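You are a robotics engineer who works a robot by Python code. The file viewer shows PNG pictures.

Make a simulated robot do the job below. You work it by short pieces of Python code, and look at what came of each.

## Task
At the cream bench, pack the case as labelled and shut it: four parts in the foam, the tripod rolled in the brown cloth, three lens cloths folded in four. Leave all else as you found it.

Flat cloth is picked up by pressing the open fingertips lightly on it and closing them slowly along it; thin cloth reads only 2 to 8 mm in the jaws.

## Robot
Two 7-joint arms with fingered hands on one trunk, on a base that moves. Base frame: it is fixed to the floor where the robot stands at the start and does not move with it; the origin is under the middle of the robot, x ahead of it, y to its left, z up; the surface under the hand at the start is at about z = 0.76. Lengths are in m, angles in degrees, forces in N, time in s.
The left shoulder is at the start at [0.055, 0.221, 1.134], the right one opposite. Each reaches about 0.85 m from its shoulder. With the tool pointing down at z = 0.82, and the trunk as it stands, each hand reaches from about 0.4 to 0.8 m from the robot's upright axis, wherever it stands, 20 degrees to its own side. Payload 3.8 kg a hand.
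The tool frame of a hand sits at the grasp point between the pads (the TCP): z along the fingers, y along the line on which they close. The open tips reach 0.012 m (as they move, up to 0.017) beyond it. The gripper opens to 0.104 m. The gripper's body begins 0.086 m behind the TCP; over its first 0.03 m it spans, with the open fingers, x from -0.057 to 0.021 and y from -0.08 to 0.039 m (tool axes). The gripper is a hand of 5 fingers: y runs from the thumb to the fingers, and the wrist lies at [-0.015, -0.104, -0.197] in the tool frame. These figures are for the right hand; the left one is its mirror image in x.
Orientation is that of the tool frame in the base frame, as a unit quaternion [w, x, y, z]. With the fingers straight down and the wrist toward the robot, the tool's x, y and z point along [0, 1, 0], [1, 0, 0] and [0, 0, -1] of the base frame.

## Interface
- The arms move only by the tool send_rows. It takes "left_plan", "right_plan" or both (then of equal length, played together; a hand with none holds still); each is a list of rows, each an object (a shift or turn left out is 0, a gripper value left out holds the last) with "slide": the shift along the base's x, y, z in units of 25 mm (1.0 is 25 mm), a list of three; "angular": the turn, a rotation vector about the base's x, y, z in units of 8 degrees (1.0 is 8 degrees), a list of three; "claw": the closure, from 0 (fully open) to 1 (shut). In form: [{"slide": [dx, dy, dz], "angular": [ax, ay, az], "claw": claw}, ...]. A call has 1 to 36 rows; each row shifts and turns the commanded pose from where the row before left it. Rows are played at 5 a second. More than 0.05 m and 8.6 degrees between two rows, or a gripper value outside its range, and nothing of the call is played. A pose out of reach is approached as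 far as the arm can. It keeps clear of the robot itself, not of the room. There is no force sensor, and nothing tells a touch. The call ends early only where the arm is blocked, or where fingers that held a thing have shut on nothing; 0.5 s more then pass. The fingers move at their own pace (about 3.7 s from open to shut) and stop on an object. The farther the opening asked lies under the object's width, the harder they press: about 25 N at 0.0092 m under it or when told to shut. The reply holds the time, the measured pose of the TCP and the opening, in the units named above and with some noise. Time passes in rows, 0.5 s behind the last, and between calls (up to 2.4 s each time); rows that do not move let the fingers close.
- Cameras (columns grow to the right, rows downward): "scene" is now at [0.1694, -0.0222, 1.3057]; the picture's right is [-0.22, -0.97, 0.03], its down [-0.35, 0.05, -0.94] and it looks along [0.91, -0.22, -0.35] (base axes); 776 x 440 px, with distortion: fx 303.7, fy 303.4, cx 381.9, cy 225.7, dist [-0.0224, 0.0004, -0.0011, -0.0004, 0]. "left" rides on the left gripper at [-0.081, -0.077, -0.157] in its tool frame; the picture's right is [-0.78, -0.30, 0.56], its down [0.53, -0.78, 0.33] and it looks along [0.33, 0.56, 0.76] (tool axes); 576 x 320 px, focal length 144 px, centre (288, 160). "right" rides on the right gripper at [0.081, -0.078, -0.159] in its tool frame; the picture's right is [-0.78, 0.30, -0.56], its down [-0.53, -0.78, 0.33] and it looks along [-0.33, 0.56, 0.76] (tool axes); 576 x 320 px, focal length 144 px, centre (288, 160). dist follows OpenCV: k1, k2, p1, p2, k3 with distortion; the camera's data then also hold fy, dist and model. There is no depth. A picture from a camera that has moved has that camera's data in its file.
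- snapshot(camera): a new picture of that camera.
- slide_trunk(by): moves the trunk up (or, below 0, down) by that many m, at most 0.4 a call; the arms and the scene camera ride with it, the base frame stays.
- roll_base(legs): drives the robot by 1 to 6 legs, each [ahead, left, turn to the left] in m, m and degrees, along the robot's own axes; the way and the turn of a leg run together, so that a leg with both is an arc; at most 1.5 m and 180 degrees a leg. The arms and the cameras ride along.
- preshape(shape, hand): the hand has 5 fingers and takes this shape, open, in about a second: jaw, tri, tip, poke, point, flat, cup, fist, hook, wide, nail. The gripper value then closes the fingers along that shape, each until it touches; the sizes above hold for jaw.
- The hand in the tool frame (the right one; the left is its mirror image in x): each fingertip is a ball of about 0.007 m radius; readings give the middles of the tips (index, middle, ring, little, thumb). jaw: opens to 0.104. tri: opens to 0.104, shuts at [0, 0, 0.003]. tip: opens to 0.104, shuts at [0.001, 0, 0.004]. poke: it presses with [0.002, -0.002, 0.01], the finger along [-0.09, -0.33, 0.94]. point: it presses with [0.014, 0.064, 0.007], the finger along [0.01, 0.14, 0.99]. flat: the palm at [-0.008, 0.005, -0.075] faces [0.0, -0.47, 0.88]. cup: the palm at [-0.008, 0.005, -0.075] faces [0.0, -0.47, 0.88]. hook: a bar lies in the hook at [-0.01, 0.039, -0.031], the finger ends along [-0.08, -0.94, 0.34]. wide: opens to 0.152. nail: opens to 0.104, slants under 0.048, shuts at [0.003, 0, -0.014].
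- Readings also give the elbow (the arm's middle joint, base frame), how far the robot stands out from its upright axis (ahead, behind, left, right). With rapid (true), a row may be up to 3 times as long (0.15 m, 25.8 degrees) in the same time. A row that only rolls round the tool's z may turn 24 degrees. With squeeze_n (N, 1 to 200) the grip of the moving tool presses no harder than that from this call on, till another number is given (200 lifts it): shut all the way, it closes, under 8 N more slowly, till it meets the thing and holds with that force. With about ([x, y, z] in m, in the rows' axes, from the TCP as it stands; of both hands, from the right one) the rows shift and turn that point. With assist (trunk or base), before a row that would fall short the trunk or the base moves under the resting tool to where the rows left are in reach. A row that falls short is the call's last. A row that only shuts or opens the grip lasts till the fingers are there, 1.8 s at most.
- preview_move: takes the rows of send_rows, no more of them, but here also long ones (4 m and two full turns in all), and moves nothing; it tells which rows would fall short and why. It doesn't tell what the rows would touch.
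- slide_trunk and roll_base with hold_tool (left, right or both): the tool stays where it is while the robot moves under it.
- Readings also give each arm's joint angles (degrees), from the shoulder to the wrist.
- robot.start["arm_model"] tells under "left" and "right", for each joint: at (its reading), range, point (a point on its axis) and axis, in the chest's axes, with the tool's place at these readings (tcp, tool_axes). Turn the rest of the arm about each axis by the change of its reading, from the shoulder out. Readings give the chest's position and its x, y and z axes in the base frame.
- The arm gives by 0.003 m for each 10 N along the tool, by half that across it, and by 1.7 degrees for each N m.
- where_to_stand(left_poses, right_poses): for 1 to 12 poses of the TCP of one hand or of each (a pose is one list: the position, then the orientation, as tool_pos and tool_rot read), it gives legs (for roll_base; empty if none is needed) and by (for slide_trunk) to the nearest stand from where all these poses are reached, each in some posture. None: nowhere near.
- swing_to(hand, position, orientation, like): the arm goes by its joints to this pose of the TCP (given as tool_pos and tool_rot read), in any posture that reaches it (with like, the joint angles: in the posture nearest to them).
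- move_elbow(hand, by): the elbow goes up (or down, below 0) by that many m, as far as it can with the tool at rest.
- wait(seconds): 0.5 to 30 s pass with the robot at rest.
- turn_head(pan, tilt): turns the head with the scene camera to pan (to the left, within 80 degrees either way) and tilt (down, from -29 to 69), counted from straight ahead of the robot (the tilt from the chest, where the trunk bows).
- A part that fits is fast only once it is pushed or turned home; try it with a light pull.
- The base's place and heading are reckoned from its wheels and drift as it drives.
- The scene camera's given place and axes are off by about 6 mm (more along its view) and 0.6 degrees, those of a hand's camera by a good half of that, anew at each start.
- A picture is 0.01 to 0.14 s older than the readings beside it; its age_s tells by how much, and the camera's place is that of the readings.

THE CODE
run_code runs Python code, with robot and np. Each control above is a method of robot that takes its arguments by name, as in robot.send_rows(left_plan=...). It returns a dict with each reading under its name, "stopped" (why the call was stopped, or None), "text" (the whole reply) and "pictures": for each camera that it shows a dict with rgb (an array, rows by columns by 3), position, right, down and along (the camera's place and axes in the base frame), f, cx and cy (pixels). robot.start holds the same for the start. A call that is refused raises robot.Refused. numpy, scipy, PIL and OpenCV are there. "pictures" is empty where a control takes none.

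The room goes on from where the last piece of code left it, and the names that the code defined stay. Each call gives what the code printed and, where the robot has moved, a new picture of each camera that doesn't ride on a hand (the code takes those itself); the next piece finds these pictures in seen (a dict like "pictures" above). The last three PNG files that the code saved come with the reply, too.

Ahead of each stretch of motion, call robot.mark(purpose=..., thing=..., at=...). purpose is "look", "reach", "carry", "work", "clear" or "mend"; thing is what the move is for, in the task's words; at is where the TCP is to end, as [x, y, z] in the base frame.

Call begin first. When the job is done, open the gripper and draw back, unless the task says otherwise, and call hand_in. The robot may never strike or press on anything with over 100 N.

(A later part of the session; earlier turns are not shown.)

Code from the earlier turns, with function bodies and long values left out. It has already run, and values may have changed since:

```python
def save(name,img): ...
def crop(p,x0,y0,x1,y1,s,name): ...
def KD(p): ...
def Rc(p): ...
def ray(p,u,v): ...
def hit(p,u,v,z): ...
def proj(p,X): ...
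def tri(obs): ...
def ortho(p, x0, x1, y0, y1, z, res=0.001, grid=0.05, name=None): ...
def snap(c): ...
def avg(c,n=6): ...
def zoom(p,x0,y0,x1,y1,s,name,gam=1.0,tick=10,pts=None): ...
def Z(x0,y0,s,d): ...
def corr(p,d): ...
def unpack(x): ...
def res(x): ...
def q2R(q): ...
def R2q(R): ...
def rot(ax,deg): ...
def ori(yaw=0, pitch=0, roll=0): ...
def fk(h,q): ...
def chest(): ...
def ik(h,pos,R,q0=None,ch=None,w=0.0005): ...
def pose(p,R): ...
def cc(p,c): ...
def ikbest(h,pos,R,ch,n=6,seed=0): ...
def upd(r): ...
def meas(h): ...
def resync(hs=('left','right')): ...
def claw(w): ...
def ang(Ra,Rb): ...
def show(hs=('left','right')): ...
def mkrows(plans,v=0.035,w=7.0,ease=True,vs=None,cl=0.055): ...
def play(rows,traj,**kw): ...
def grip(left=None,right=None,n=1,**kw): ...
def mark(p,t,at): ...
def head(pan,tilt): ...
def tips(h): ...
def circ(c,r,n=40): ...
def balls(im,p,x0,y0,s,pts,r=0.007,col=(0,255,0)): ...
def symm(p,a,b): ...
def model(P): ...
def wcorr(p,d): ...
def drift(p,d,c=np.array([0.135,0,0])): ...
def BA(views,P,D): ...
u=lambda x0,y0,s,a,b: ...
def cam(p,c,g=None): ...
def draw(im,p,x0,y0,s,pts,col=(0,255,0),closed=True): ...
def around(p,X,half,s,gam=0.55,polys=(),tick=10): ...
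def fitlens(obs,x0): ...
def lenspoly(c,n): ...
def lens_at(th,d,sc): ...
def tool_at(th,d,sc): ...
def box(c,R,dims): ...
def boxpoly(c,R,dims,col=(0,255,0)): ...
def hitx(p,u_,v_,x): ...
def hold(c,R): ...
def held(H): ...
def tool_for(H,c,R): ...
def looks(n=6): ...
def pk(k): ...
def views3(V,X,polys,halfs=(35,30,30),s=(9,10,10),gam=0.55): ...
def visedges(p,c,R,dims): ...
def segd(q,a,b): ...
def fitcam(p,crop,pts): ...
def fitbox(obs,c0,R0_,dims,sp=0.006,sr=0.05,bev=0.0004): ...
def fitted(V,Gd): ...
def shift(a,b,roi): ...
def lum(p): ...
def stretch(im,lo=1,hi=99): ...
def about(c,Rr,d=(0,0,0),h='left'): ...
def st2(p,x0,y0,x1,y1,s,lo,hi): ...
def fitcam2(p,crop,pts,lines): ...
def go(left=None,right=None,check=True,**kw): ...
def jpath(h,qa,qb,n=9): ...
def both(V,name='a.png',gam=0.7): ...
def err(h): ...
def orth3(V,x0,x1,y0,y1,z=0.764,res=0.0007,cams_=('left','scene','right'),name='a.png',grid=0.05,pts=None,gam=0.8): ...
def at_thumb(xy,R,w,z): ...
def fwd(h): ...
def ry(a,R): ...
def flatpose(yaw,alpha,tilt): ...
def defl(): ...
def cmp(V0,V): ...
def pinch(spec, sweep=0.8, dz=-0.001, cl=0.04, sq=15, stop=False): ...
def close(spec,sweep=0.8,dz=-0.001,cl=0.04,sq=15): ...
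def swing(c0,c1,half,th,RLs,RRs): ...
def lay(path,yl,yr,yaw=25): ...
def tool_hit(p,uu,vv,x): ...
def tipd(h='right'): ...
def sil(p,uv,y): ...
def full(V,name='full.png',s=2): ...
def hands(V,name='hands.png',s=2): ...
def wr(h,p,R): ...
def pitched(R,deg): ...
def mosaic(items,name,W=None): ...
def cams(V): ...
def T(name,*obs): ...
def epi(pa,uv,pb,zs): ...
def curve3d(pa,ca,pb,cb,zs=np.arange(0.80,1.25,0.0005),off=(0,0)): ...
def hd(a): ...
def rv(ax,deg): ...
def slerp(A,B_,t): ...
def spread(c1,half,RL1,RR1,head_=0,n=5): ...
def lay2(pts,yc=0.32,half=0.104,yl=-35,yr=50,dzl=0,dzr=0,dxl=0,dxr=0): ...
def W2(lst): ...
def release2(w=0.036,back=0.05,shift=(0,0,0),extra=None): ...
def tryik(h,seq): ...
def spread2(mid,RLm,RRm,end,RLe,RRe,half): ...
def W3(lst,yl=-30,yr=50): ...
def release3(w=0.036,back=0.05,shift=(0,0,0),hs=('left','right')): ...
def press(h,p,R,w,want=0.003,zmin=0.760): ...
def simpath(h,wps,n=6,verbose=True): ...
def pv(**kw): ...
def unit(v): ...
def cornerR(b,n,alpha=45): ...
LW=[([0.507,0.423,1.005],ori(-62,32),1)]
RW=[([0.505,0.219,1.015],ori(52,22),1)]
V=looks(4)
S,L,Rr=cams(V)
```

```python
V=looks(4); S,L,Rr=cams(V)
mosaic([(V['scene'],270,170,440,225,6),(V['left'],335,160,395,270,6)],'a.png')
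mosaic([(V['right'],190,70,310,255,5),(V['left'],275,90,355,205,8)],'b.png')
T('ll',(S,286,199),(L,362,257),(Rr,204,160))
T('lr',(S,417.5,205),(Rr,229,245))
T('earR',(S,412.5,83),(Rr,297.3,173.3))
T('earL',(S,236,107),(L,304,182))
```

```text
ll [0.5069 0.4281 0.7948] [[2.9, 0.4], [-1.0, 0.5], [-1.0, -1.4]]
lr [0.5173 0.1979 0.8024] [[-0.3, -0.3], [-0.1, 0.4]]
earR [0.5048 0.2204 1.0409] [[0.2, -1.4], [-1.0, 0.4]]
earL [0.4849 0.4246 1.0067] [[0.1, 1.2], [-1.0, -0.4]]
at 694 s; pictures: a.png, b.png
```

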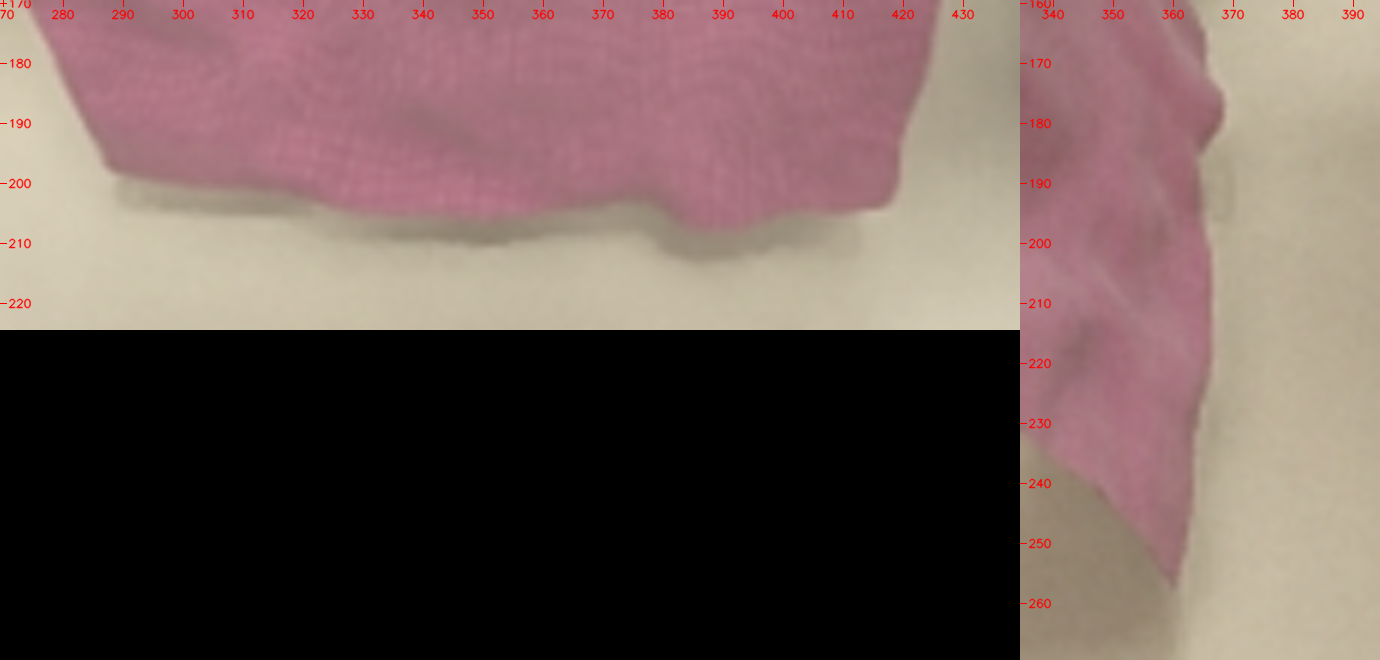

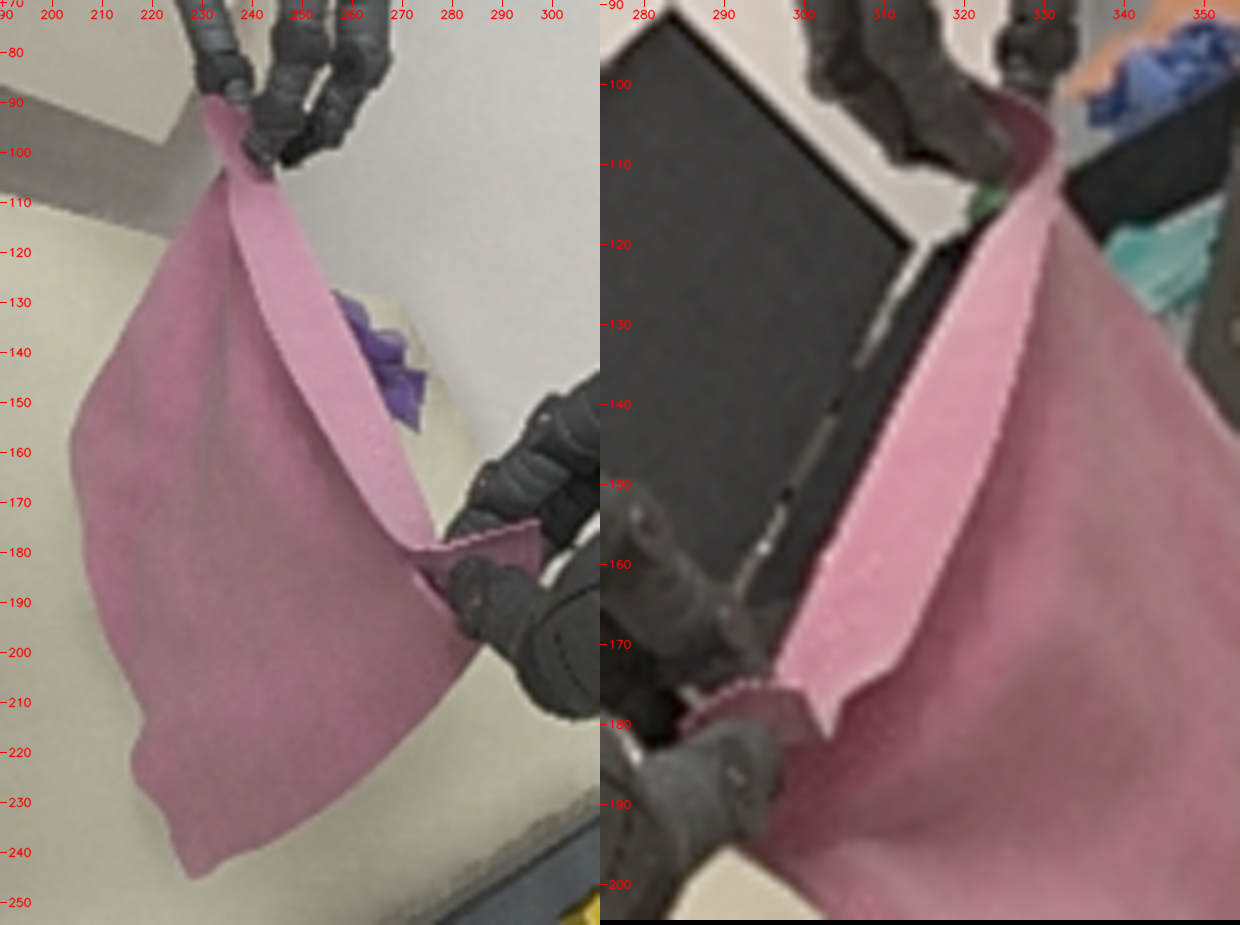

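```python
def lay3(pts,yL,yR,yl=-62,yr=52,dzl=-0.002,dxl=0.0):
    LW=[(np.array([x+dxl,yL,z+dzl]),ori(yl,pl),1) for x,z,pl,pr in pts]
    RW=[(np.array([x,yR,z]),ori(yr,pr),1) for x,z,pl,pr in pts]
    return LW,RW
LW,RW=lay3([(0.508,1.0,32,22),(0.53,0.974,32,22),(0.61,0.916,33,26),(0.695,0.85,35,32)],0.424,0.218)
mark('work','pink lens cloth',LW[-1][0])
go(left=LW,right=RW,v=0.014)
V=looks(4); S,L,Rr=cams(V)
show()
mosaic([(V['scene'],220,70,470,240,6)],'a.png'); hands(V)
```

```text
t 699.8 stopped None
left [0.6939 0.4241 0.8481] err [-1.1  0.1  0.1] ang 0.4 open 0.0043 q [46.3, 32.6, -16.7, 60.4, 104.8, -68.3, -77.9] elb [0.288, 0.5712, 0.9519]
right [0.6947 0.2176 0.8513] err [-0.3 -0.4  1.3] ang 0.3 open 0.0047 q [58.3, 29.9, -59.3, 81.9, 77.2, -24.5, -24.0] elb [0.3269, -0.1451, 0.9719]
at 700 s; pictures: scene, a.png, hands.png
```

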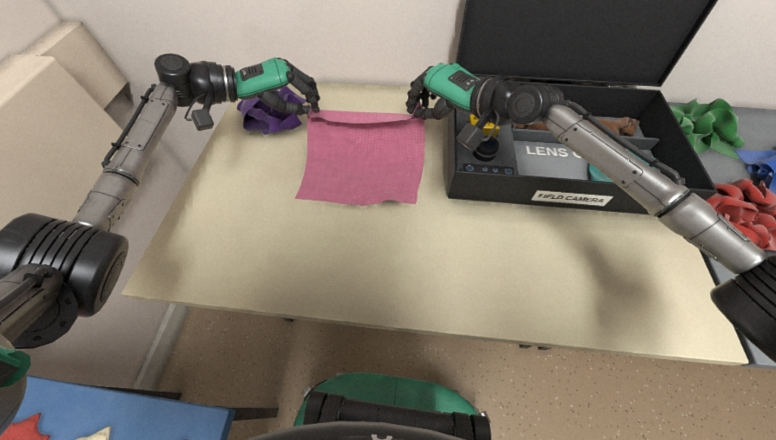

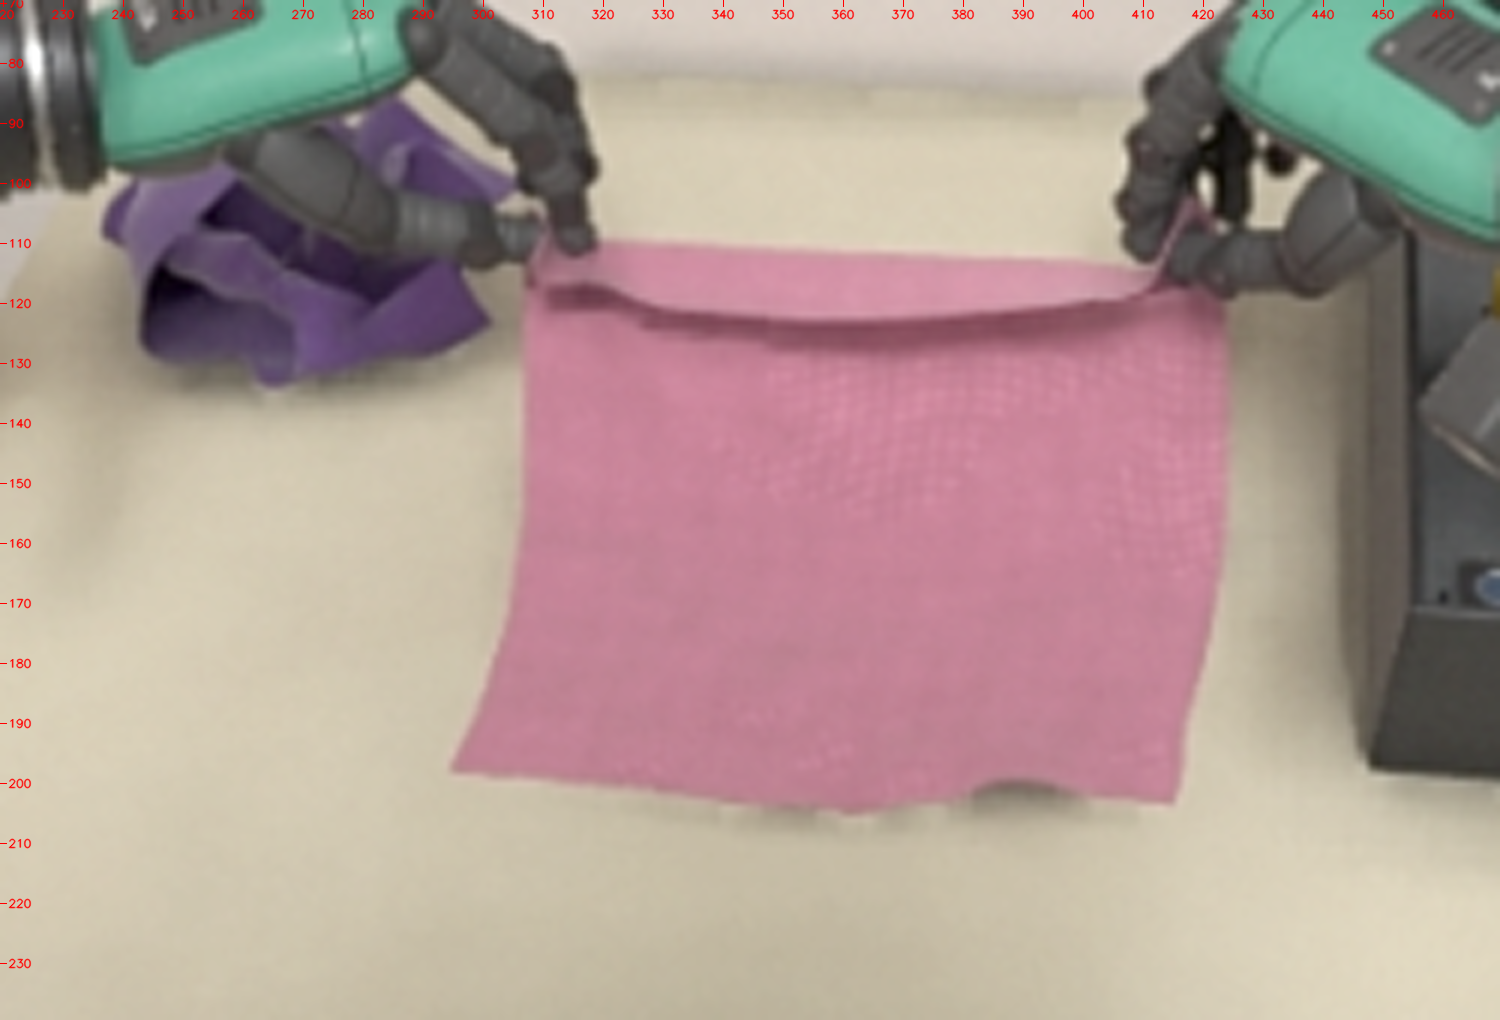

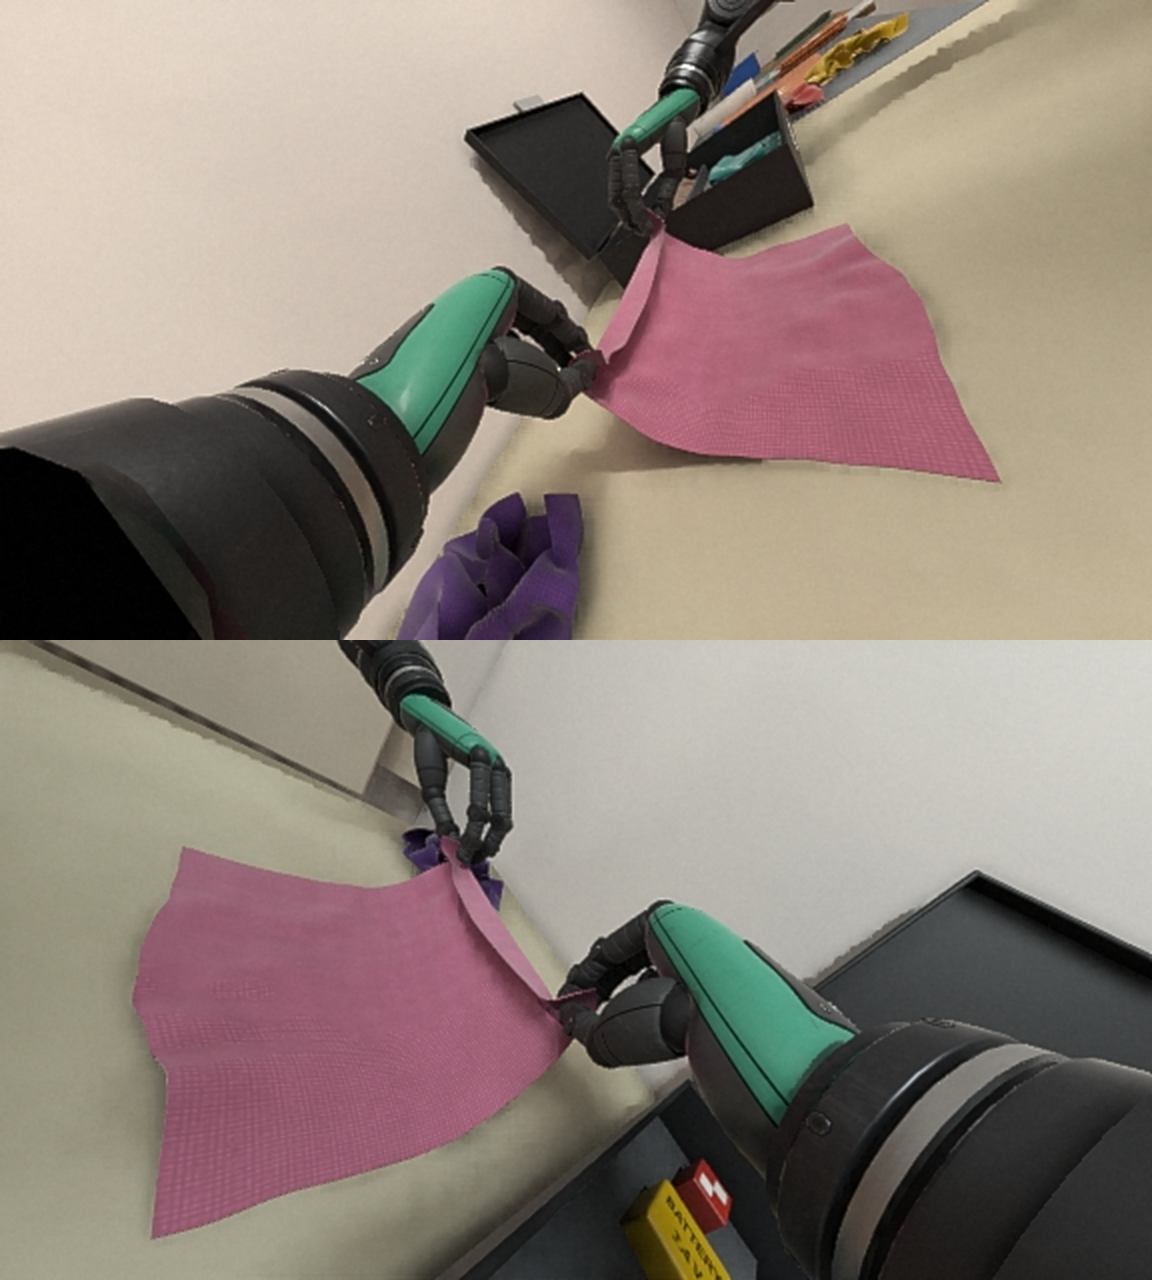

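```python
hl=T('hl',(S,294,199),(L,500.5,241),(Rr,91.5,103.5))
hr=T('hr',(S,414.5,204),(L,424,112),(Rr,76,299.5))
print(hit(S,294.5,198.5,0.764),hit(S,415,203.5,0.764))
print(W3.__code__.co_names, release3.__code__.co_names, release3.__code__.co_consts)
```

```text
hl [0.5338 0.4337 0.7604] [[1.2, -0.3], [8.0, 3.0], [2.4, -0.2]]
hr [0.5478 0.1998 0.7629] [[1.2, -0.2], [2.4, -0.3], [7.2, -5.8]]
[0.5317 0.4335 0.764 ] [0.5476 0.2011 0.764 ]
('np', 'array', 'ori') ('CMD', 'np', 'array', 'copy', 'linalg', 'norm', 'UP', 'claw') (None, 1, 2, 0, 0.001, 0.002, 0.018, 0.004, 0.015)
at 700 s; pictures: none, as the robot has not moved
```

```python
def W4(lst,yl=-62,yr=52):
    LW=[(np.array(r[0:3]),ori(yl,r[6]),1) for r in lst]
    RW=[(np.array(r[3:6]),ori(yr,r[6]),1) for r in lst]
    return LW,RW
LW,RW=W4([(0.668,0.4255,0.84,0.675,0.219,0.84,35),(0.611,0.4245,0.816,0.622,0.218,0.816,37),(0.574,0.4235,0.797,0.585,0.217,0.797,37),(0.556,0.423,0.786,0.567,0.2165,0.786,37)])
mark('work','pink lens cloth',LW[-1][0])
go(left=LW,right=RW,v=0.012)
V=looks(4); S,L,Rr=cams(V)
show()
mosaic([(V['scene'],250,110,470,240,7)],'a.png'); mosaic([(V['left'],240,60,400,240,5),(V['right'],180,60,340,240,5)],'b.png')
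```

```text
t 703.0 stopped None
left [0.5557 0.4238 0.7864] err [-0.3  0.8  0.4] ang 0.2 open 0.0043 q [9.9, 40.3, -3.6, 90.6, 112.4, -60.1, -81.9] elb [0.1459, 0.607, 0.9102]
right [0.5666 0.2162 0.7875] err [-0.4 -0.3  1.5] ang 0.5 open 0.0047 q [31.4, 38.6, -51.9, 104.8, 51.0, -15.1, -10.5] elb [0.225, -0.1858, 0.9161]
at 703 s; pictures: scene, a.png, b.png
```

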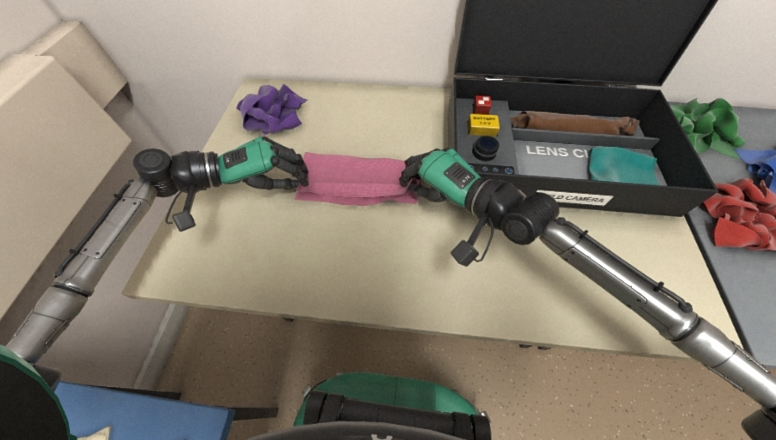

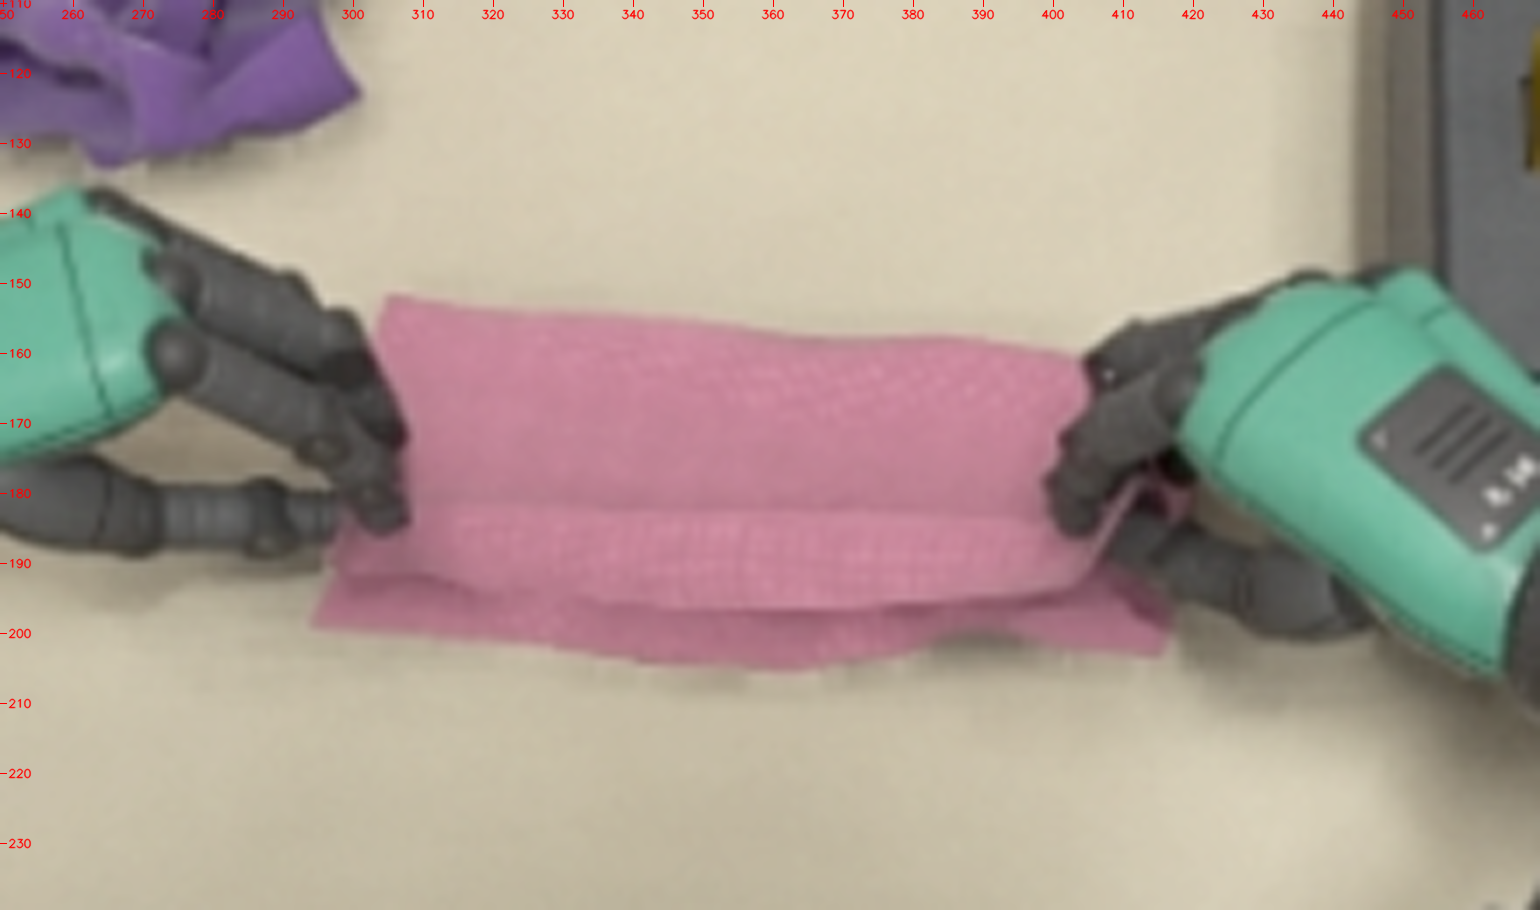

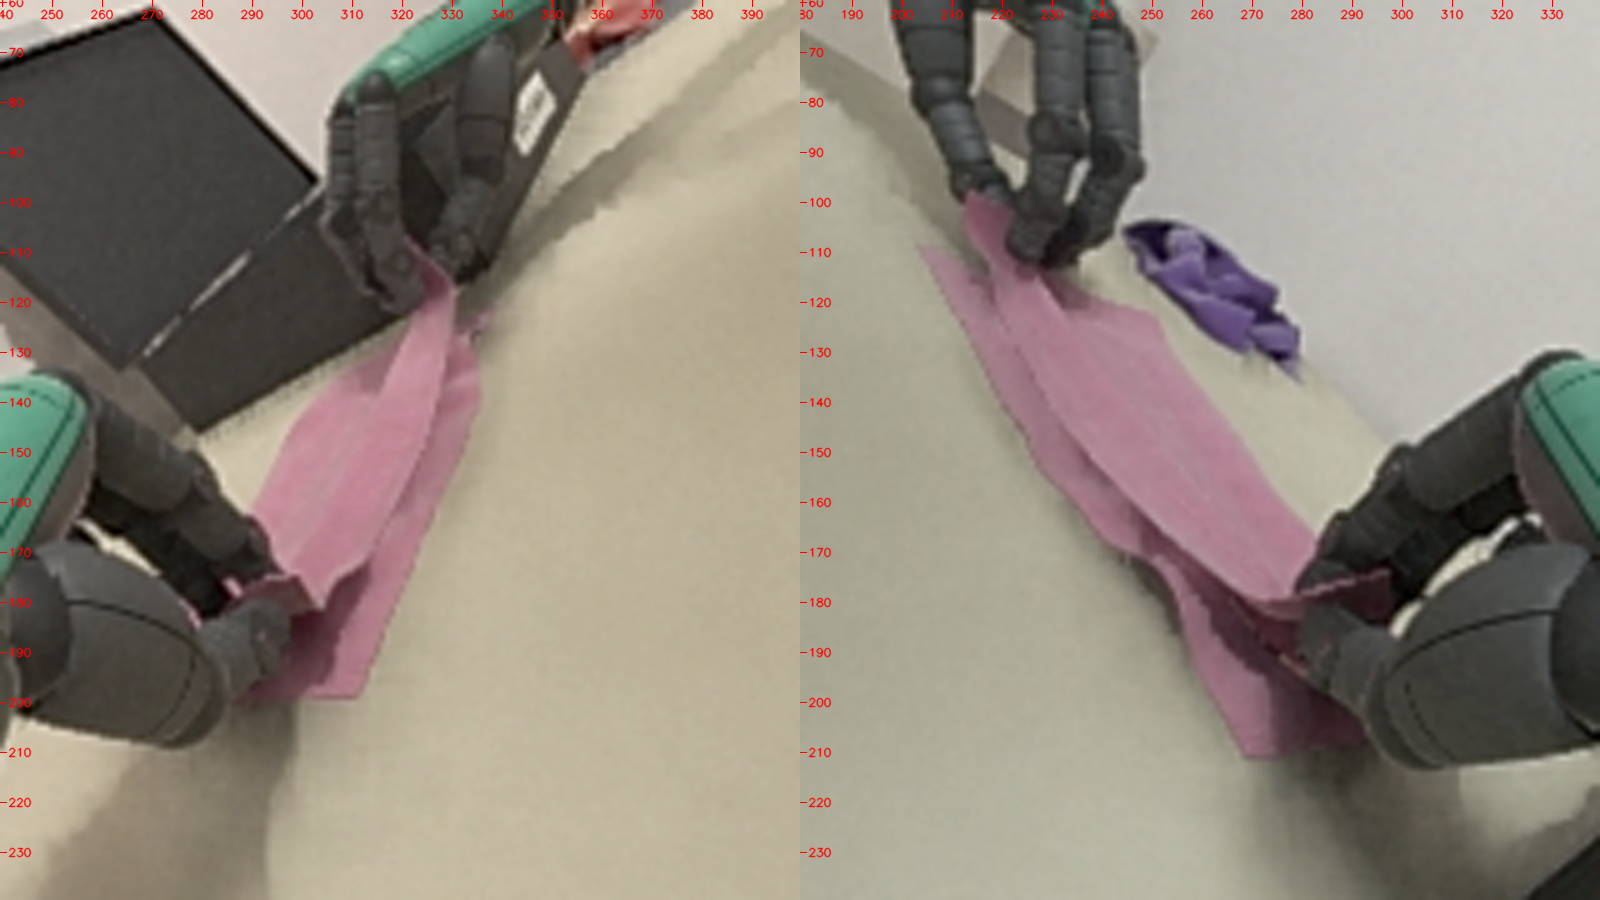

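```python
print(T('earL',(S,296.5,191),(L,304,182)))
rel=release3()
print(type(rel), len(rel))
for W_ in (rel if isinstance(rel,(tuple,list)) else rel.values()):
    for r in W_: print(np.round(r[0],4), r[2])
```

```text
earL [0.5339 0.4242 0.7852] [[0.0, 0.1], [-0.2, -0.0]]
[0.5339 0.4242 0.7852]
<class 'dict'> 2
[0.5551 0.4248 0.7978] 0.6538461538461539
[0.5466 0.4407 0.8018] 0.6538461538461539
[0.5396 0.4539 0.8518] 0.6538461538461539
[0.5658 0.2149 0.7978] 0.6538461538461539
[0.5547 0.2007 0.8018] 0.6538461538461539
[0.5455 0.1889 0.8518] 0.6538461538461539
at 703 s; pictures: none, as the robot has not moved
```

```python
mark('clear','pink lens cloth',rel['left'][-1][0])
go(**rel,v=0.012,cl=0.08)
V=looks(4); S,L,Rr=cams(V)
show()
mosaic([(V['scene'],250,110,470,240,7)],'a.png'); mosaic([(V['left'],240,120,400,280,5),(V['right'],180,120,340,280,5)],'b.png')
```

```text
t 706.1 stopped None
left [0.5393 0.4537 0.8515] err [-0.3 -0.2 -0.3] ang 0.2 open 0.0335 q [5.0, 47.7, 4.5, 99.0, 116.7, -61.9, -74.8] elb [0.129, 0.6371, 0.936]
right [0.5456 0.1888 0.8531] err [ 0.1 -0.1  1.3] ang 0.5 open 0.0359 q [28.2, 46.2, -43.7, 118.6, 49.5, -22.7, -3.3] elb [0.2071, -0.2189, 0.935]
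at 706 s; pictures: scene, a.png, b.png
```

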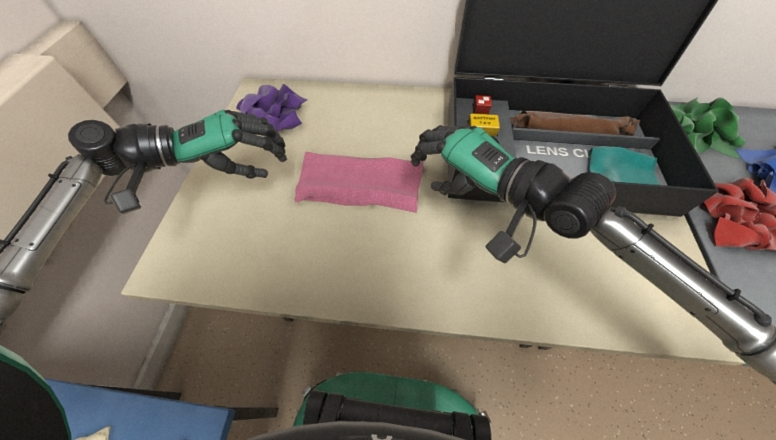

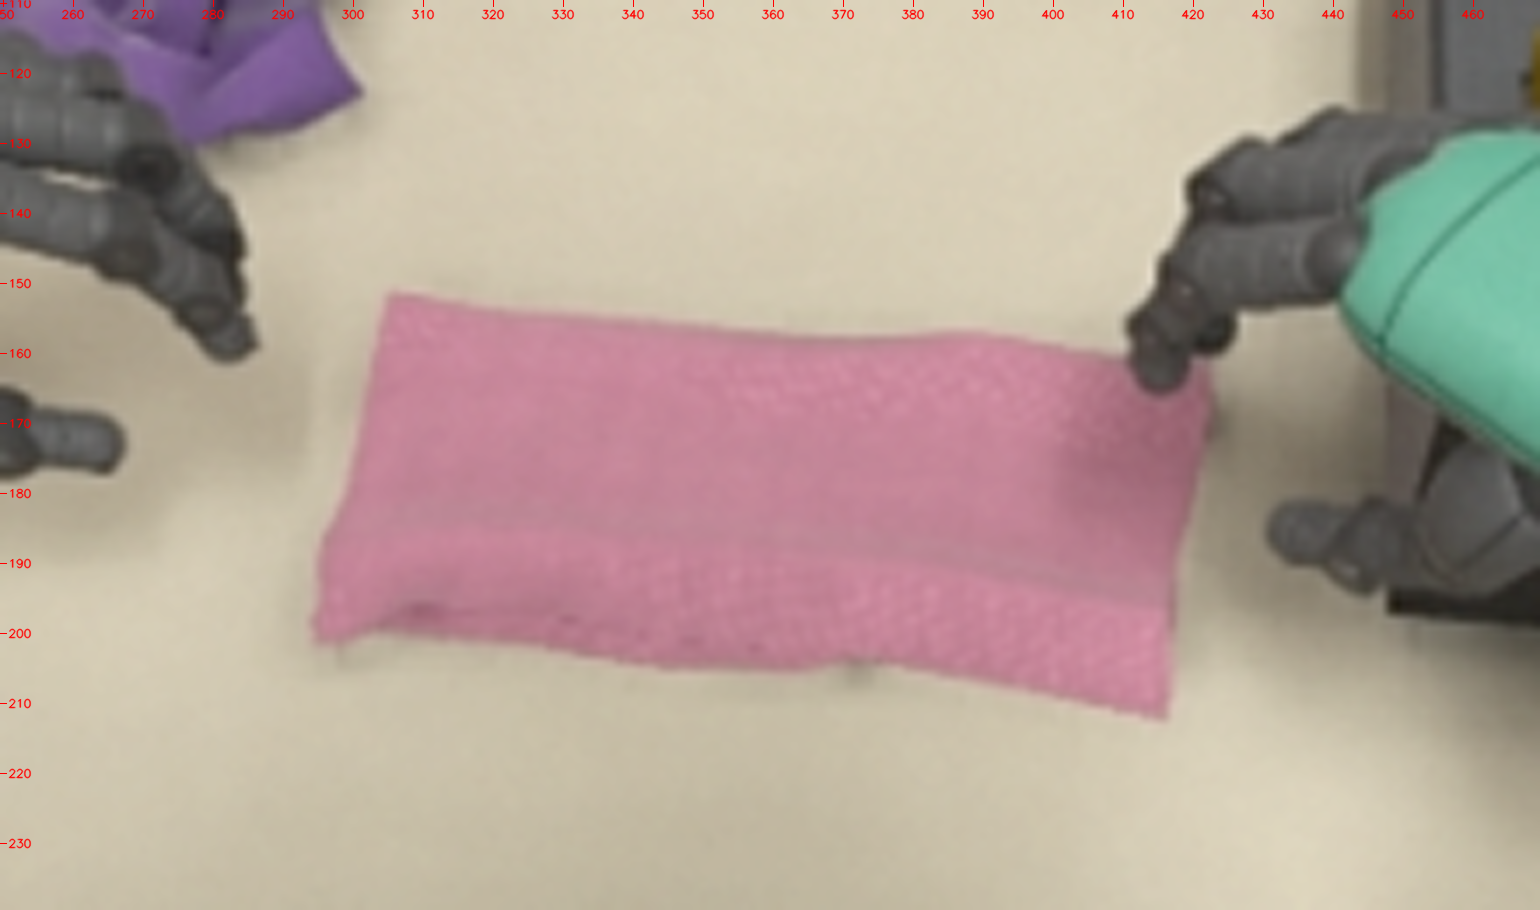

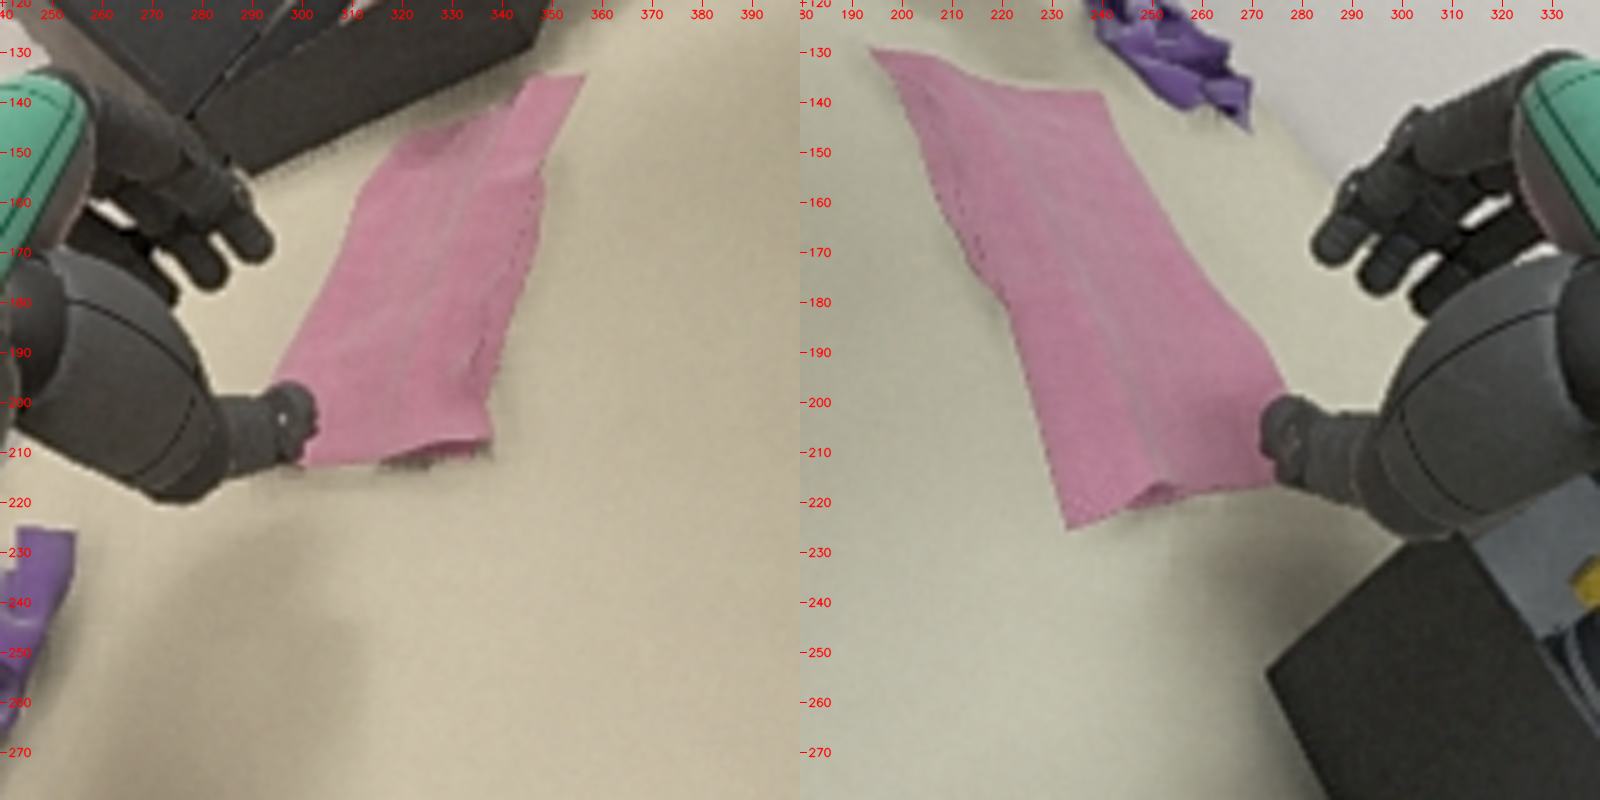

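```python
V=looks(4); S,L,Rr=cams(V)
T('nl',(S,294,202),(L,337.5,207),(Rr,193.5,129))
T('fl',(S,305,152.5),(Rr,239.5,138))
T('nr',(S,416,213),(L,356.5,134.5),(Rr,233,225.5))
for uv,z in [((300,178),0.766),((303,165),0.768),((297,190),0.766),((419,185),0.766),((422,168),0.77),((360,158),0.772),((360,205),0.764)]:
    print(uv,hit(S,*uv,z))
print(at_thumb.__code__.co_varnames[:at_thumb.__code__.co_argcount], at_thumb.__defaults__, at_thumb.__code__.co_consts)
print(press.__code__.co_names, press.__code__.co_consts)
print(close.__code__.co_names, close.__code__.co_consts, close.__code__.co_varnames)
import dis; dis.dis(close)
```

```text
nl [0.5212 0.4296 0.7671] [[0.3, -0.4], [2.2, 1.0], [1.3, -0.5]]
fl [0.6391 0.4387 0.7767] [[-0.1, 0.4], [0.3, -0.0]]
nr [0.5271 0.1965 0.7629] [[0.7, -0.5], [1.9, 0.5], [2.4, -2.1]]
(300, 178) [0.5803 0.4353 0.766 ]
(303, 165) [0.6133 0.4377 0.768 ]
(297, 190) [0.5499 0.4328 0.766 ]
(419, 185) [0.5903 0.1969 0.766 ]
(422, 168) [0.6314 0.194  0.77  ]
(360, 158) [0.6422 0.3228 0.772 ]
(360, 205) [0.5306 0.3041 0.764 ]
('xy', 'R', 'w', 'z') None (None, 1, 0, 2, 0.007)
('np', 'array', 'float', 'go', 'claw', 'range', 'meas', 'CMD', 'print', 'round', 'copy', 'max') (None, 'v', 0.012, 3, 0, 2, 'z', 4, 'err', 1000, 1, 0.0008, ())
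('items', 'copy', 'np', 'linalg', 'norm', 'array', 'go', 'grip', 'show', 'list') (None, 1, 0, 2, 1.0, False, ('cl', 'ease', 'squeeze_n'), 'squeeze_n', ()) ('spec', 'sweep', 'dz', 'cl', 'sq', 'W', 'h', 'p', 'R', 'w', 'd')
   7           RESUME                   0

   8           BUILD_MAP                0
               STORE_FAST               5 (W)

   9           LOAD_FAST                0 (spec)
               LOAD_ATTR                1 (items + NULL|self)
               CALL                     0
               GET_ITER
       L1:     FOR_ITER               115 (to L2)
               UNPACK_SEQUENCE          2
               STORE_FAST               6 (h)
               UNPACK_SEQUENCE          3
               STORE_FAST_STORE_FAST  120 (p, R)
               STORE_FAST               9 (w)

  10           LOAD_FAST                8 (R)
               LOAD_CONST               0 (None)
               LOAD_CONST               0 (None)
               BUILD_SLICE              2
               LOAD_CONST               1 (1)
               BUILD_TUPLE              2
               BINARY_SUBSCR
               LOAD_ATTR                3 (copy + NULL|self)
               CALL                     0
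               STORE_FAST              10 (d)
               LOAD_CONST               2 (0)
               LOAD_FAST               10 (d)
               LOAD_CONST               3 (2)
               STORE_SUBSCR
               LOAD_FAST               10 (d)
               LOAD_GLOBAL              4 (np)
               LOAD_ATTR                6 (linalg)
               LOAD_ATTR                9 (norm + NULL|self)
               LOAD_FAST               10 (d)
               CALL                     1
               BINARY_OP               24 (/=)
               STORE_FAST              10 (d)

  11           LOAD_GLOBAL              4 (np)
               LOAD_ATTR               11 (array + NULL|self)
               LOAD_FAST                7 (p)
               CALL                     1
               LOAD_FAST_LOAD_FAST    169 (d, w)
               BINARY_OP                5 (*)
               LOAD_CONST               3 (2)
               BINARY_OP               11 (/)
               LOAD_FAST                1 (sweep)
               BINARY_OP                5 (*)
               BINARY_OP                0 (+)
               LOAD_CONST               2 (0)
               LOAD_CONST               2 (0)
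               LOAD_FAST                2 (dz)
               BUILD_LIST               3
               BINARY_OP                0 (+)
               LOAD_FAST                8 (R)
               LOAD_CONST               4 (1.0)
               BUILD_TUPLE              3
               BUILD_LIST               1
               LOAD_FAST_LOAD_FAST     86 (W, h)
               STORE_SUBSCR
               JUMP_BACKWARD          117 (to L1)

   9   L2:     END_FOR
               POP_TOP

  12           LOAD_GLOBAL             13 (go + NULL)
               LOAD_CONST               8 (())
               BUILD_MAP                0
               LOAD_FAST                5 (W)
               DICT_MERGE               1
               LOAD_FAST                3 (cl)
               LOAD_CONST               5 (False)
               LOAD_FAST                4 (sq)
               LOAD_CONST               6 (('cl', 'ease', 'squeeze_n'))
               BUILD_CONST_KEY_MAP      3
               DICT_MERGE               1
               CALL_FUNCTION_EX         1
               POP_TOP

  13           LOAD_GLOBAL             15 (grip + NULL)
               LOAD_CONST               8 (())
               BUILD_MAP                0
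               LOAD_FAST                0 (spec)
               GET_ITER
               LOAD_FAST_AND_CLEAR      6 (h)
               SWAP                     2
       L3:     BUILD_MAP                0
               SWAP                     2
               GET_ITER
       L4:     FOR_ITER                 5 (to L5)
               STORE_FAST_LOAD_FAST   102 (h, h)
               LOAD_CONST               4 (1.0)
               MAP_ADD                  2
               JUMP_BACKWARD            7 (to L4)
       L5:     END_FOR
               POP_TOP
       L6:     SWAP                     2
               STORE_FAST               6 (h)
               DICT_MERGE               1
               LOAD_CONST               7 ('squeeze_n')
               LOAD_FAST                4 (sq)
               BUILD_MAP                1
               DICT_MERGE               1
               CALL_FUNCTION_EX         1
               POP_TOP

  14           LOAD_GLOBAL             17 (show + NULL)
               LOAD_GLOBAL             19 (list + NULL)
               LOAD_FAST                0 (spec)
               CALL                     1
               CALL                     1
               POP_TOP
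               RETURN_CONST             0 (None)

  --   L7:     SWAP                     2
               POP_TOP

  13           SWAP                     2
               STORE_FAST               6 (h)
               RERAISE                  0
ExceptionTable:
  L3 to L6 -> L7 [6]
at 706 s; pictures: none, as the robot has not moved
```

```python
RF=ori(-89,0); w=0.04
pF=at_thumb([0.577,0.428],RF,w,0.769); print(pF)
wp=[(pF+[0,0.005,0.035],ori(-85,5)),(pF,RF),(np.array([0.577,0.365,0.835]),ori(-89,0)),(np.array([0.577,0.30,0.81]),ori(-89,-18)),(np.array([0.577,0.28,0.795]),ori(-89,-28)),(np.array([0.577,0.25,0.82]),ori(-89,-28))]
simpath('left',wp)
print(pv(left=[(a,b,claw(w)) for a,b in wp]))
RWt=[([0.50,0.13,0.90],ori(35,25),claw(0.04)),([0.47,0.04,0.92],ori(20,15),claw(0.04))]
print(pv(right=RWt)); simpath('right',[(np.array(a),b) for a,b,c in RWt])
```

```text
[0.5775 0.401  0.769 ]
[0.577 0.406 0.804] [ 43.  42. -30.  84.  89. -82. -67.] 0.0 elb [0.26 0.6  0.96]
[0.577 0.401 0.769] [ 45.  39. -34.  80.  84. -82. -71.] 0.0 elb [0.27 0.59 0.96]
[0.577 0.365 0.835] [ 50.  38. -35.  88.  84. -87. -60.] 0.0 elb [0.29 0.59 0.97]
[0.577 0.3   0.81 ] [ 58.  27. -49.  86.  66. -91. -46.] 0.0 elb [0.33 0.53 0.97]
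[0.577 0.28  0.795] [ 62.  20. -56.  81.  59. -94. -42.] 0.0 elb [0.35 0.5  0.98]
[0.577 0.25  0.82 ] [ 65.  16. -56.  79.  59. -96. -39.] 0.0 elb [0.36 0.48 0.99]
every row is in reach
left 
right hand would fall short: row 5, 6, 7 (row 5: joint 4 at its end (1 is at the shoulder); short by 0.018 m and 3.0 degrees; the last pose is in reach with the trunk moved by 0.05 m; with assist the robot looks for a place from which the rows are in reach)
right 
[0.5  0.13 0.9 ] [ 15.  47. -26. 140.  27. -54.  23.] 0.0 elb [ 0.17 -0.22  0.93]
[0.47 0.04 0.92] [ 50.  79. -49. 142.  47. -54.  49.] 2.9277 elb [ 0.18 -0.3   1.09]
at 706 s; pictures: scene
```

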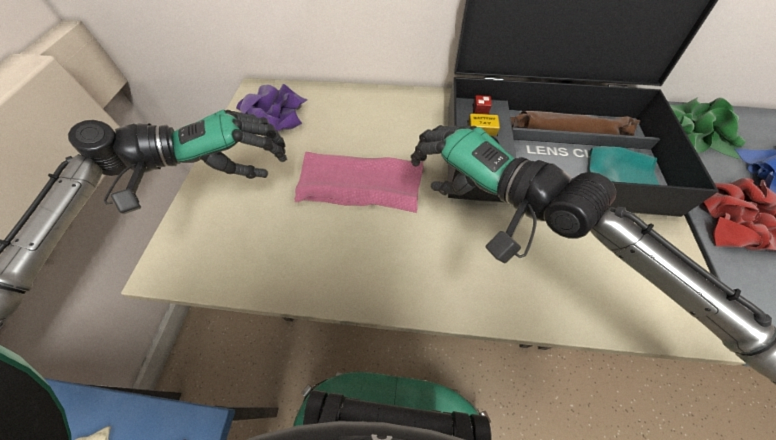

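```python
mark('reach','pink lens cloth',pF)
LW=[(np.array([0.565,0.425,0.835]),ori(-78,15),claw(w)),(pF+[0,0,0.02],RF,claw(w))]
RWt=[([0.545,0.135,0.905],ori(38,25),claw(0.04)),([0.56,0.06,0.925],ori(22,12),claw(0.04))]
go(left=LW,right=RWt,v=0.02)
V=looks(3); S,L,Rr=cams(V)
show()
tp=tips('left'); print(tp)
for k in (0,1,2,4):
    q=tp[k].copy(); print(k,proj(S,q),proj(L,q)); q[2]=0.766; print('   below',proj(S,q),proj(L,q))
mosaic([(V['scene'],250,110,390,240,7),(V['left'],250,130,350,250,8)],'a.png')
```

```text
t 708.2 stopped None
left [0.5773 0.4012 0.7895] err [-0.2  0.2  0.5] ang 0.3 open 0.0382 q [47.2, 40.9, -35.6, 82.1, 86.2, -83.2, -68.8] elb [0.2749, 0.598, 0.9661]
right [0.5598 0.0599 0.9261] err [-0.2 -0.1  1.1] ang 0.2 open 0.0394 q [35.1, 47.2, -26.8, 129.5, 38.9, -74.3, 27.9] elb [0.2309, -0.227, 0.9581]
[[0.5721 0.3737 0.7857]
 [0.5883 0.3753 0.7852]
 [0.6059 0.3747 0.7892]
 [0.6208 0.3725 0.8007]
 [0.5765 0.4293 0.7864]]
0 [[327.1668 177.8346]] [[290.7213 166.073 ]]
   below [[328.8941 184.3154]] [[297.4153 169.7763]]
1 [[328.2799 171.5391]] [[282.7874 172.3801]]
   below [[329.9119 177.9452]] [[289.6847 175.5275]]
2 [[330.2422 163.491 ]] [[272.461  176.8385]]
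   below [[332.1243 171.3849]] [[281.3418 180.2163]]
4 [[299.8669 173.3088]] [[300.1217 202.7037]]
   below [[302.4153 180.0867]] [[307.3525 204.2614]]
at 708 s; pictures: scene, a.png
```

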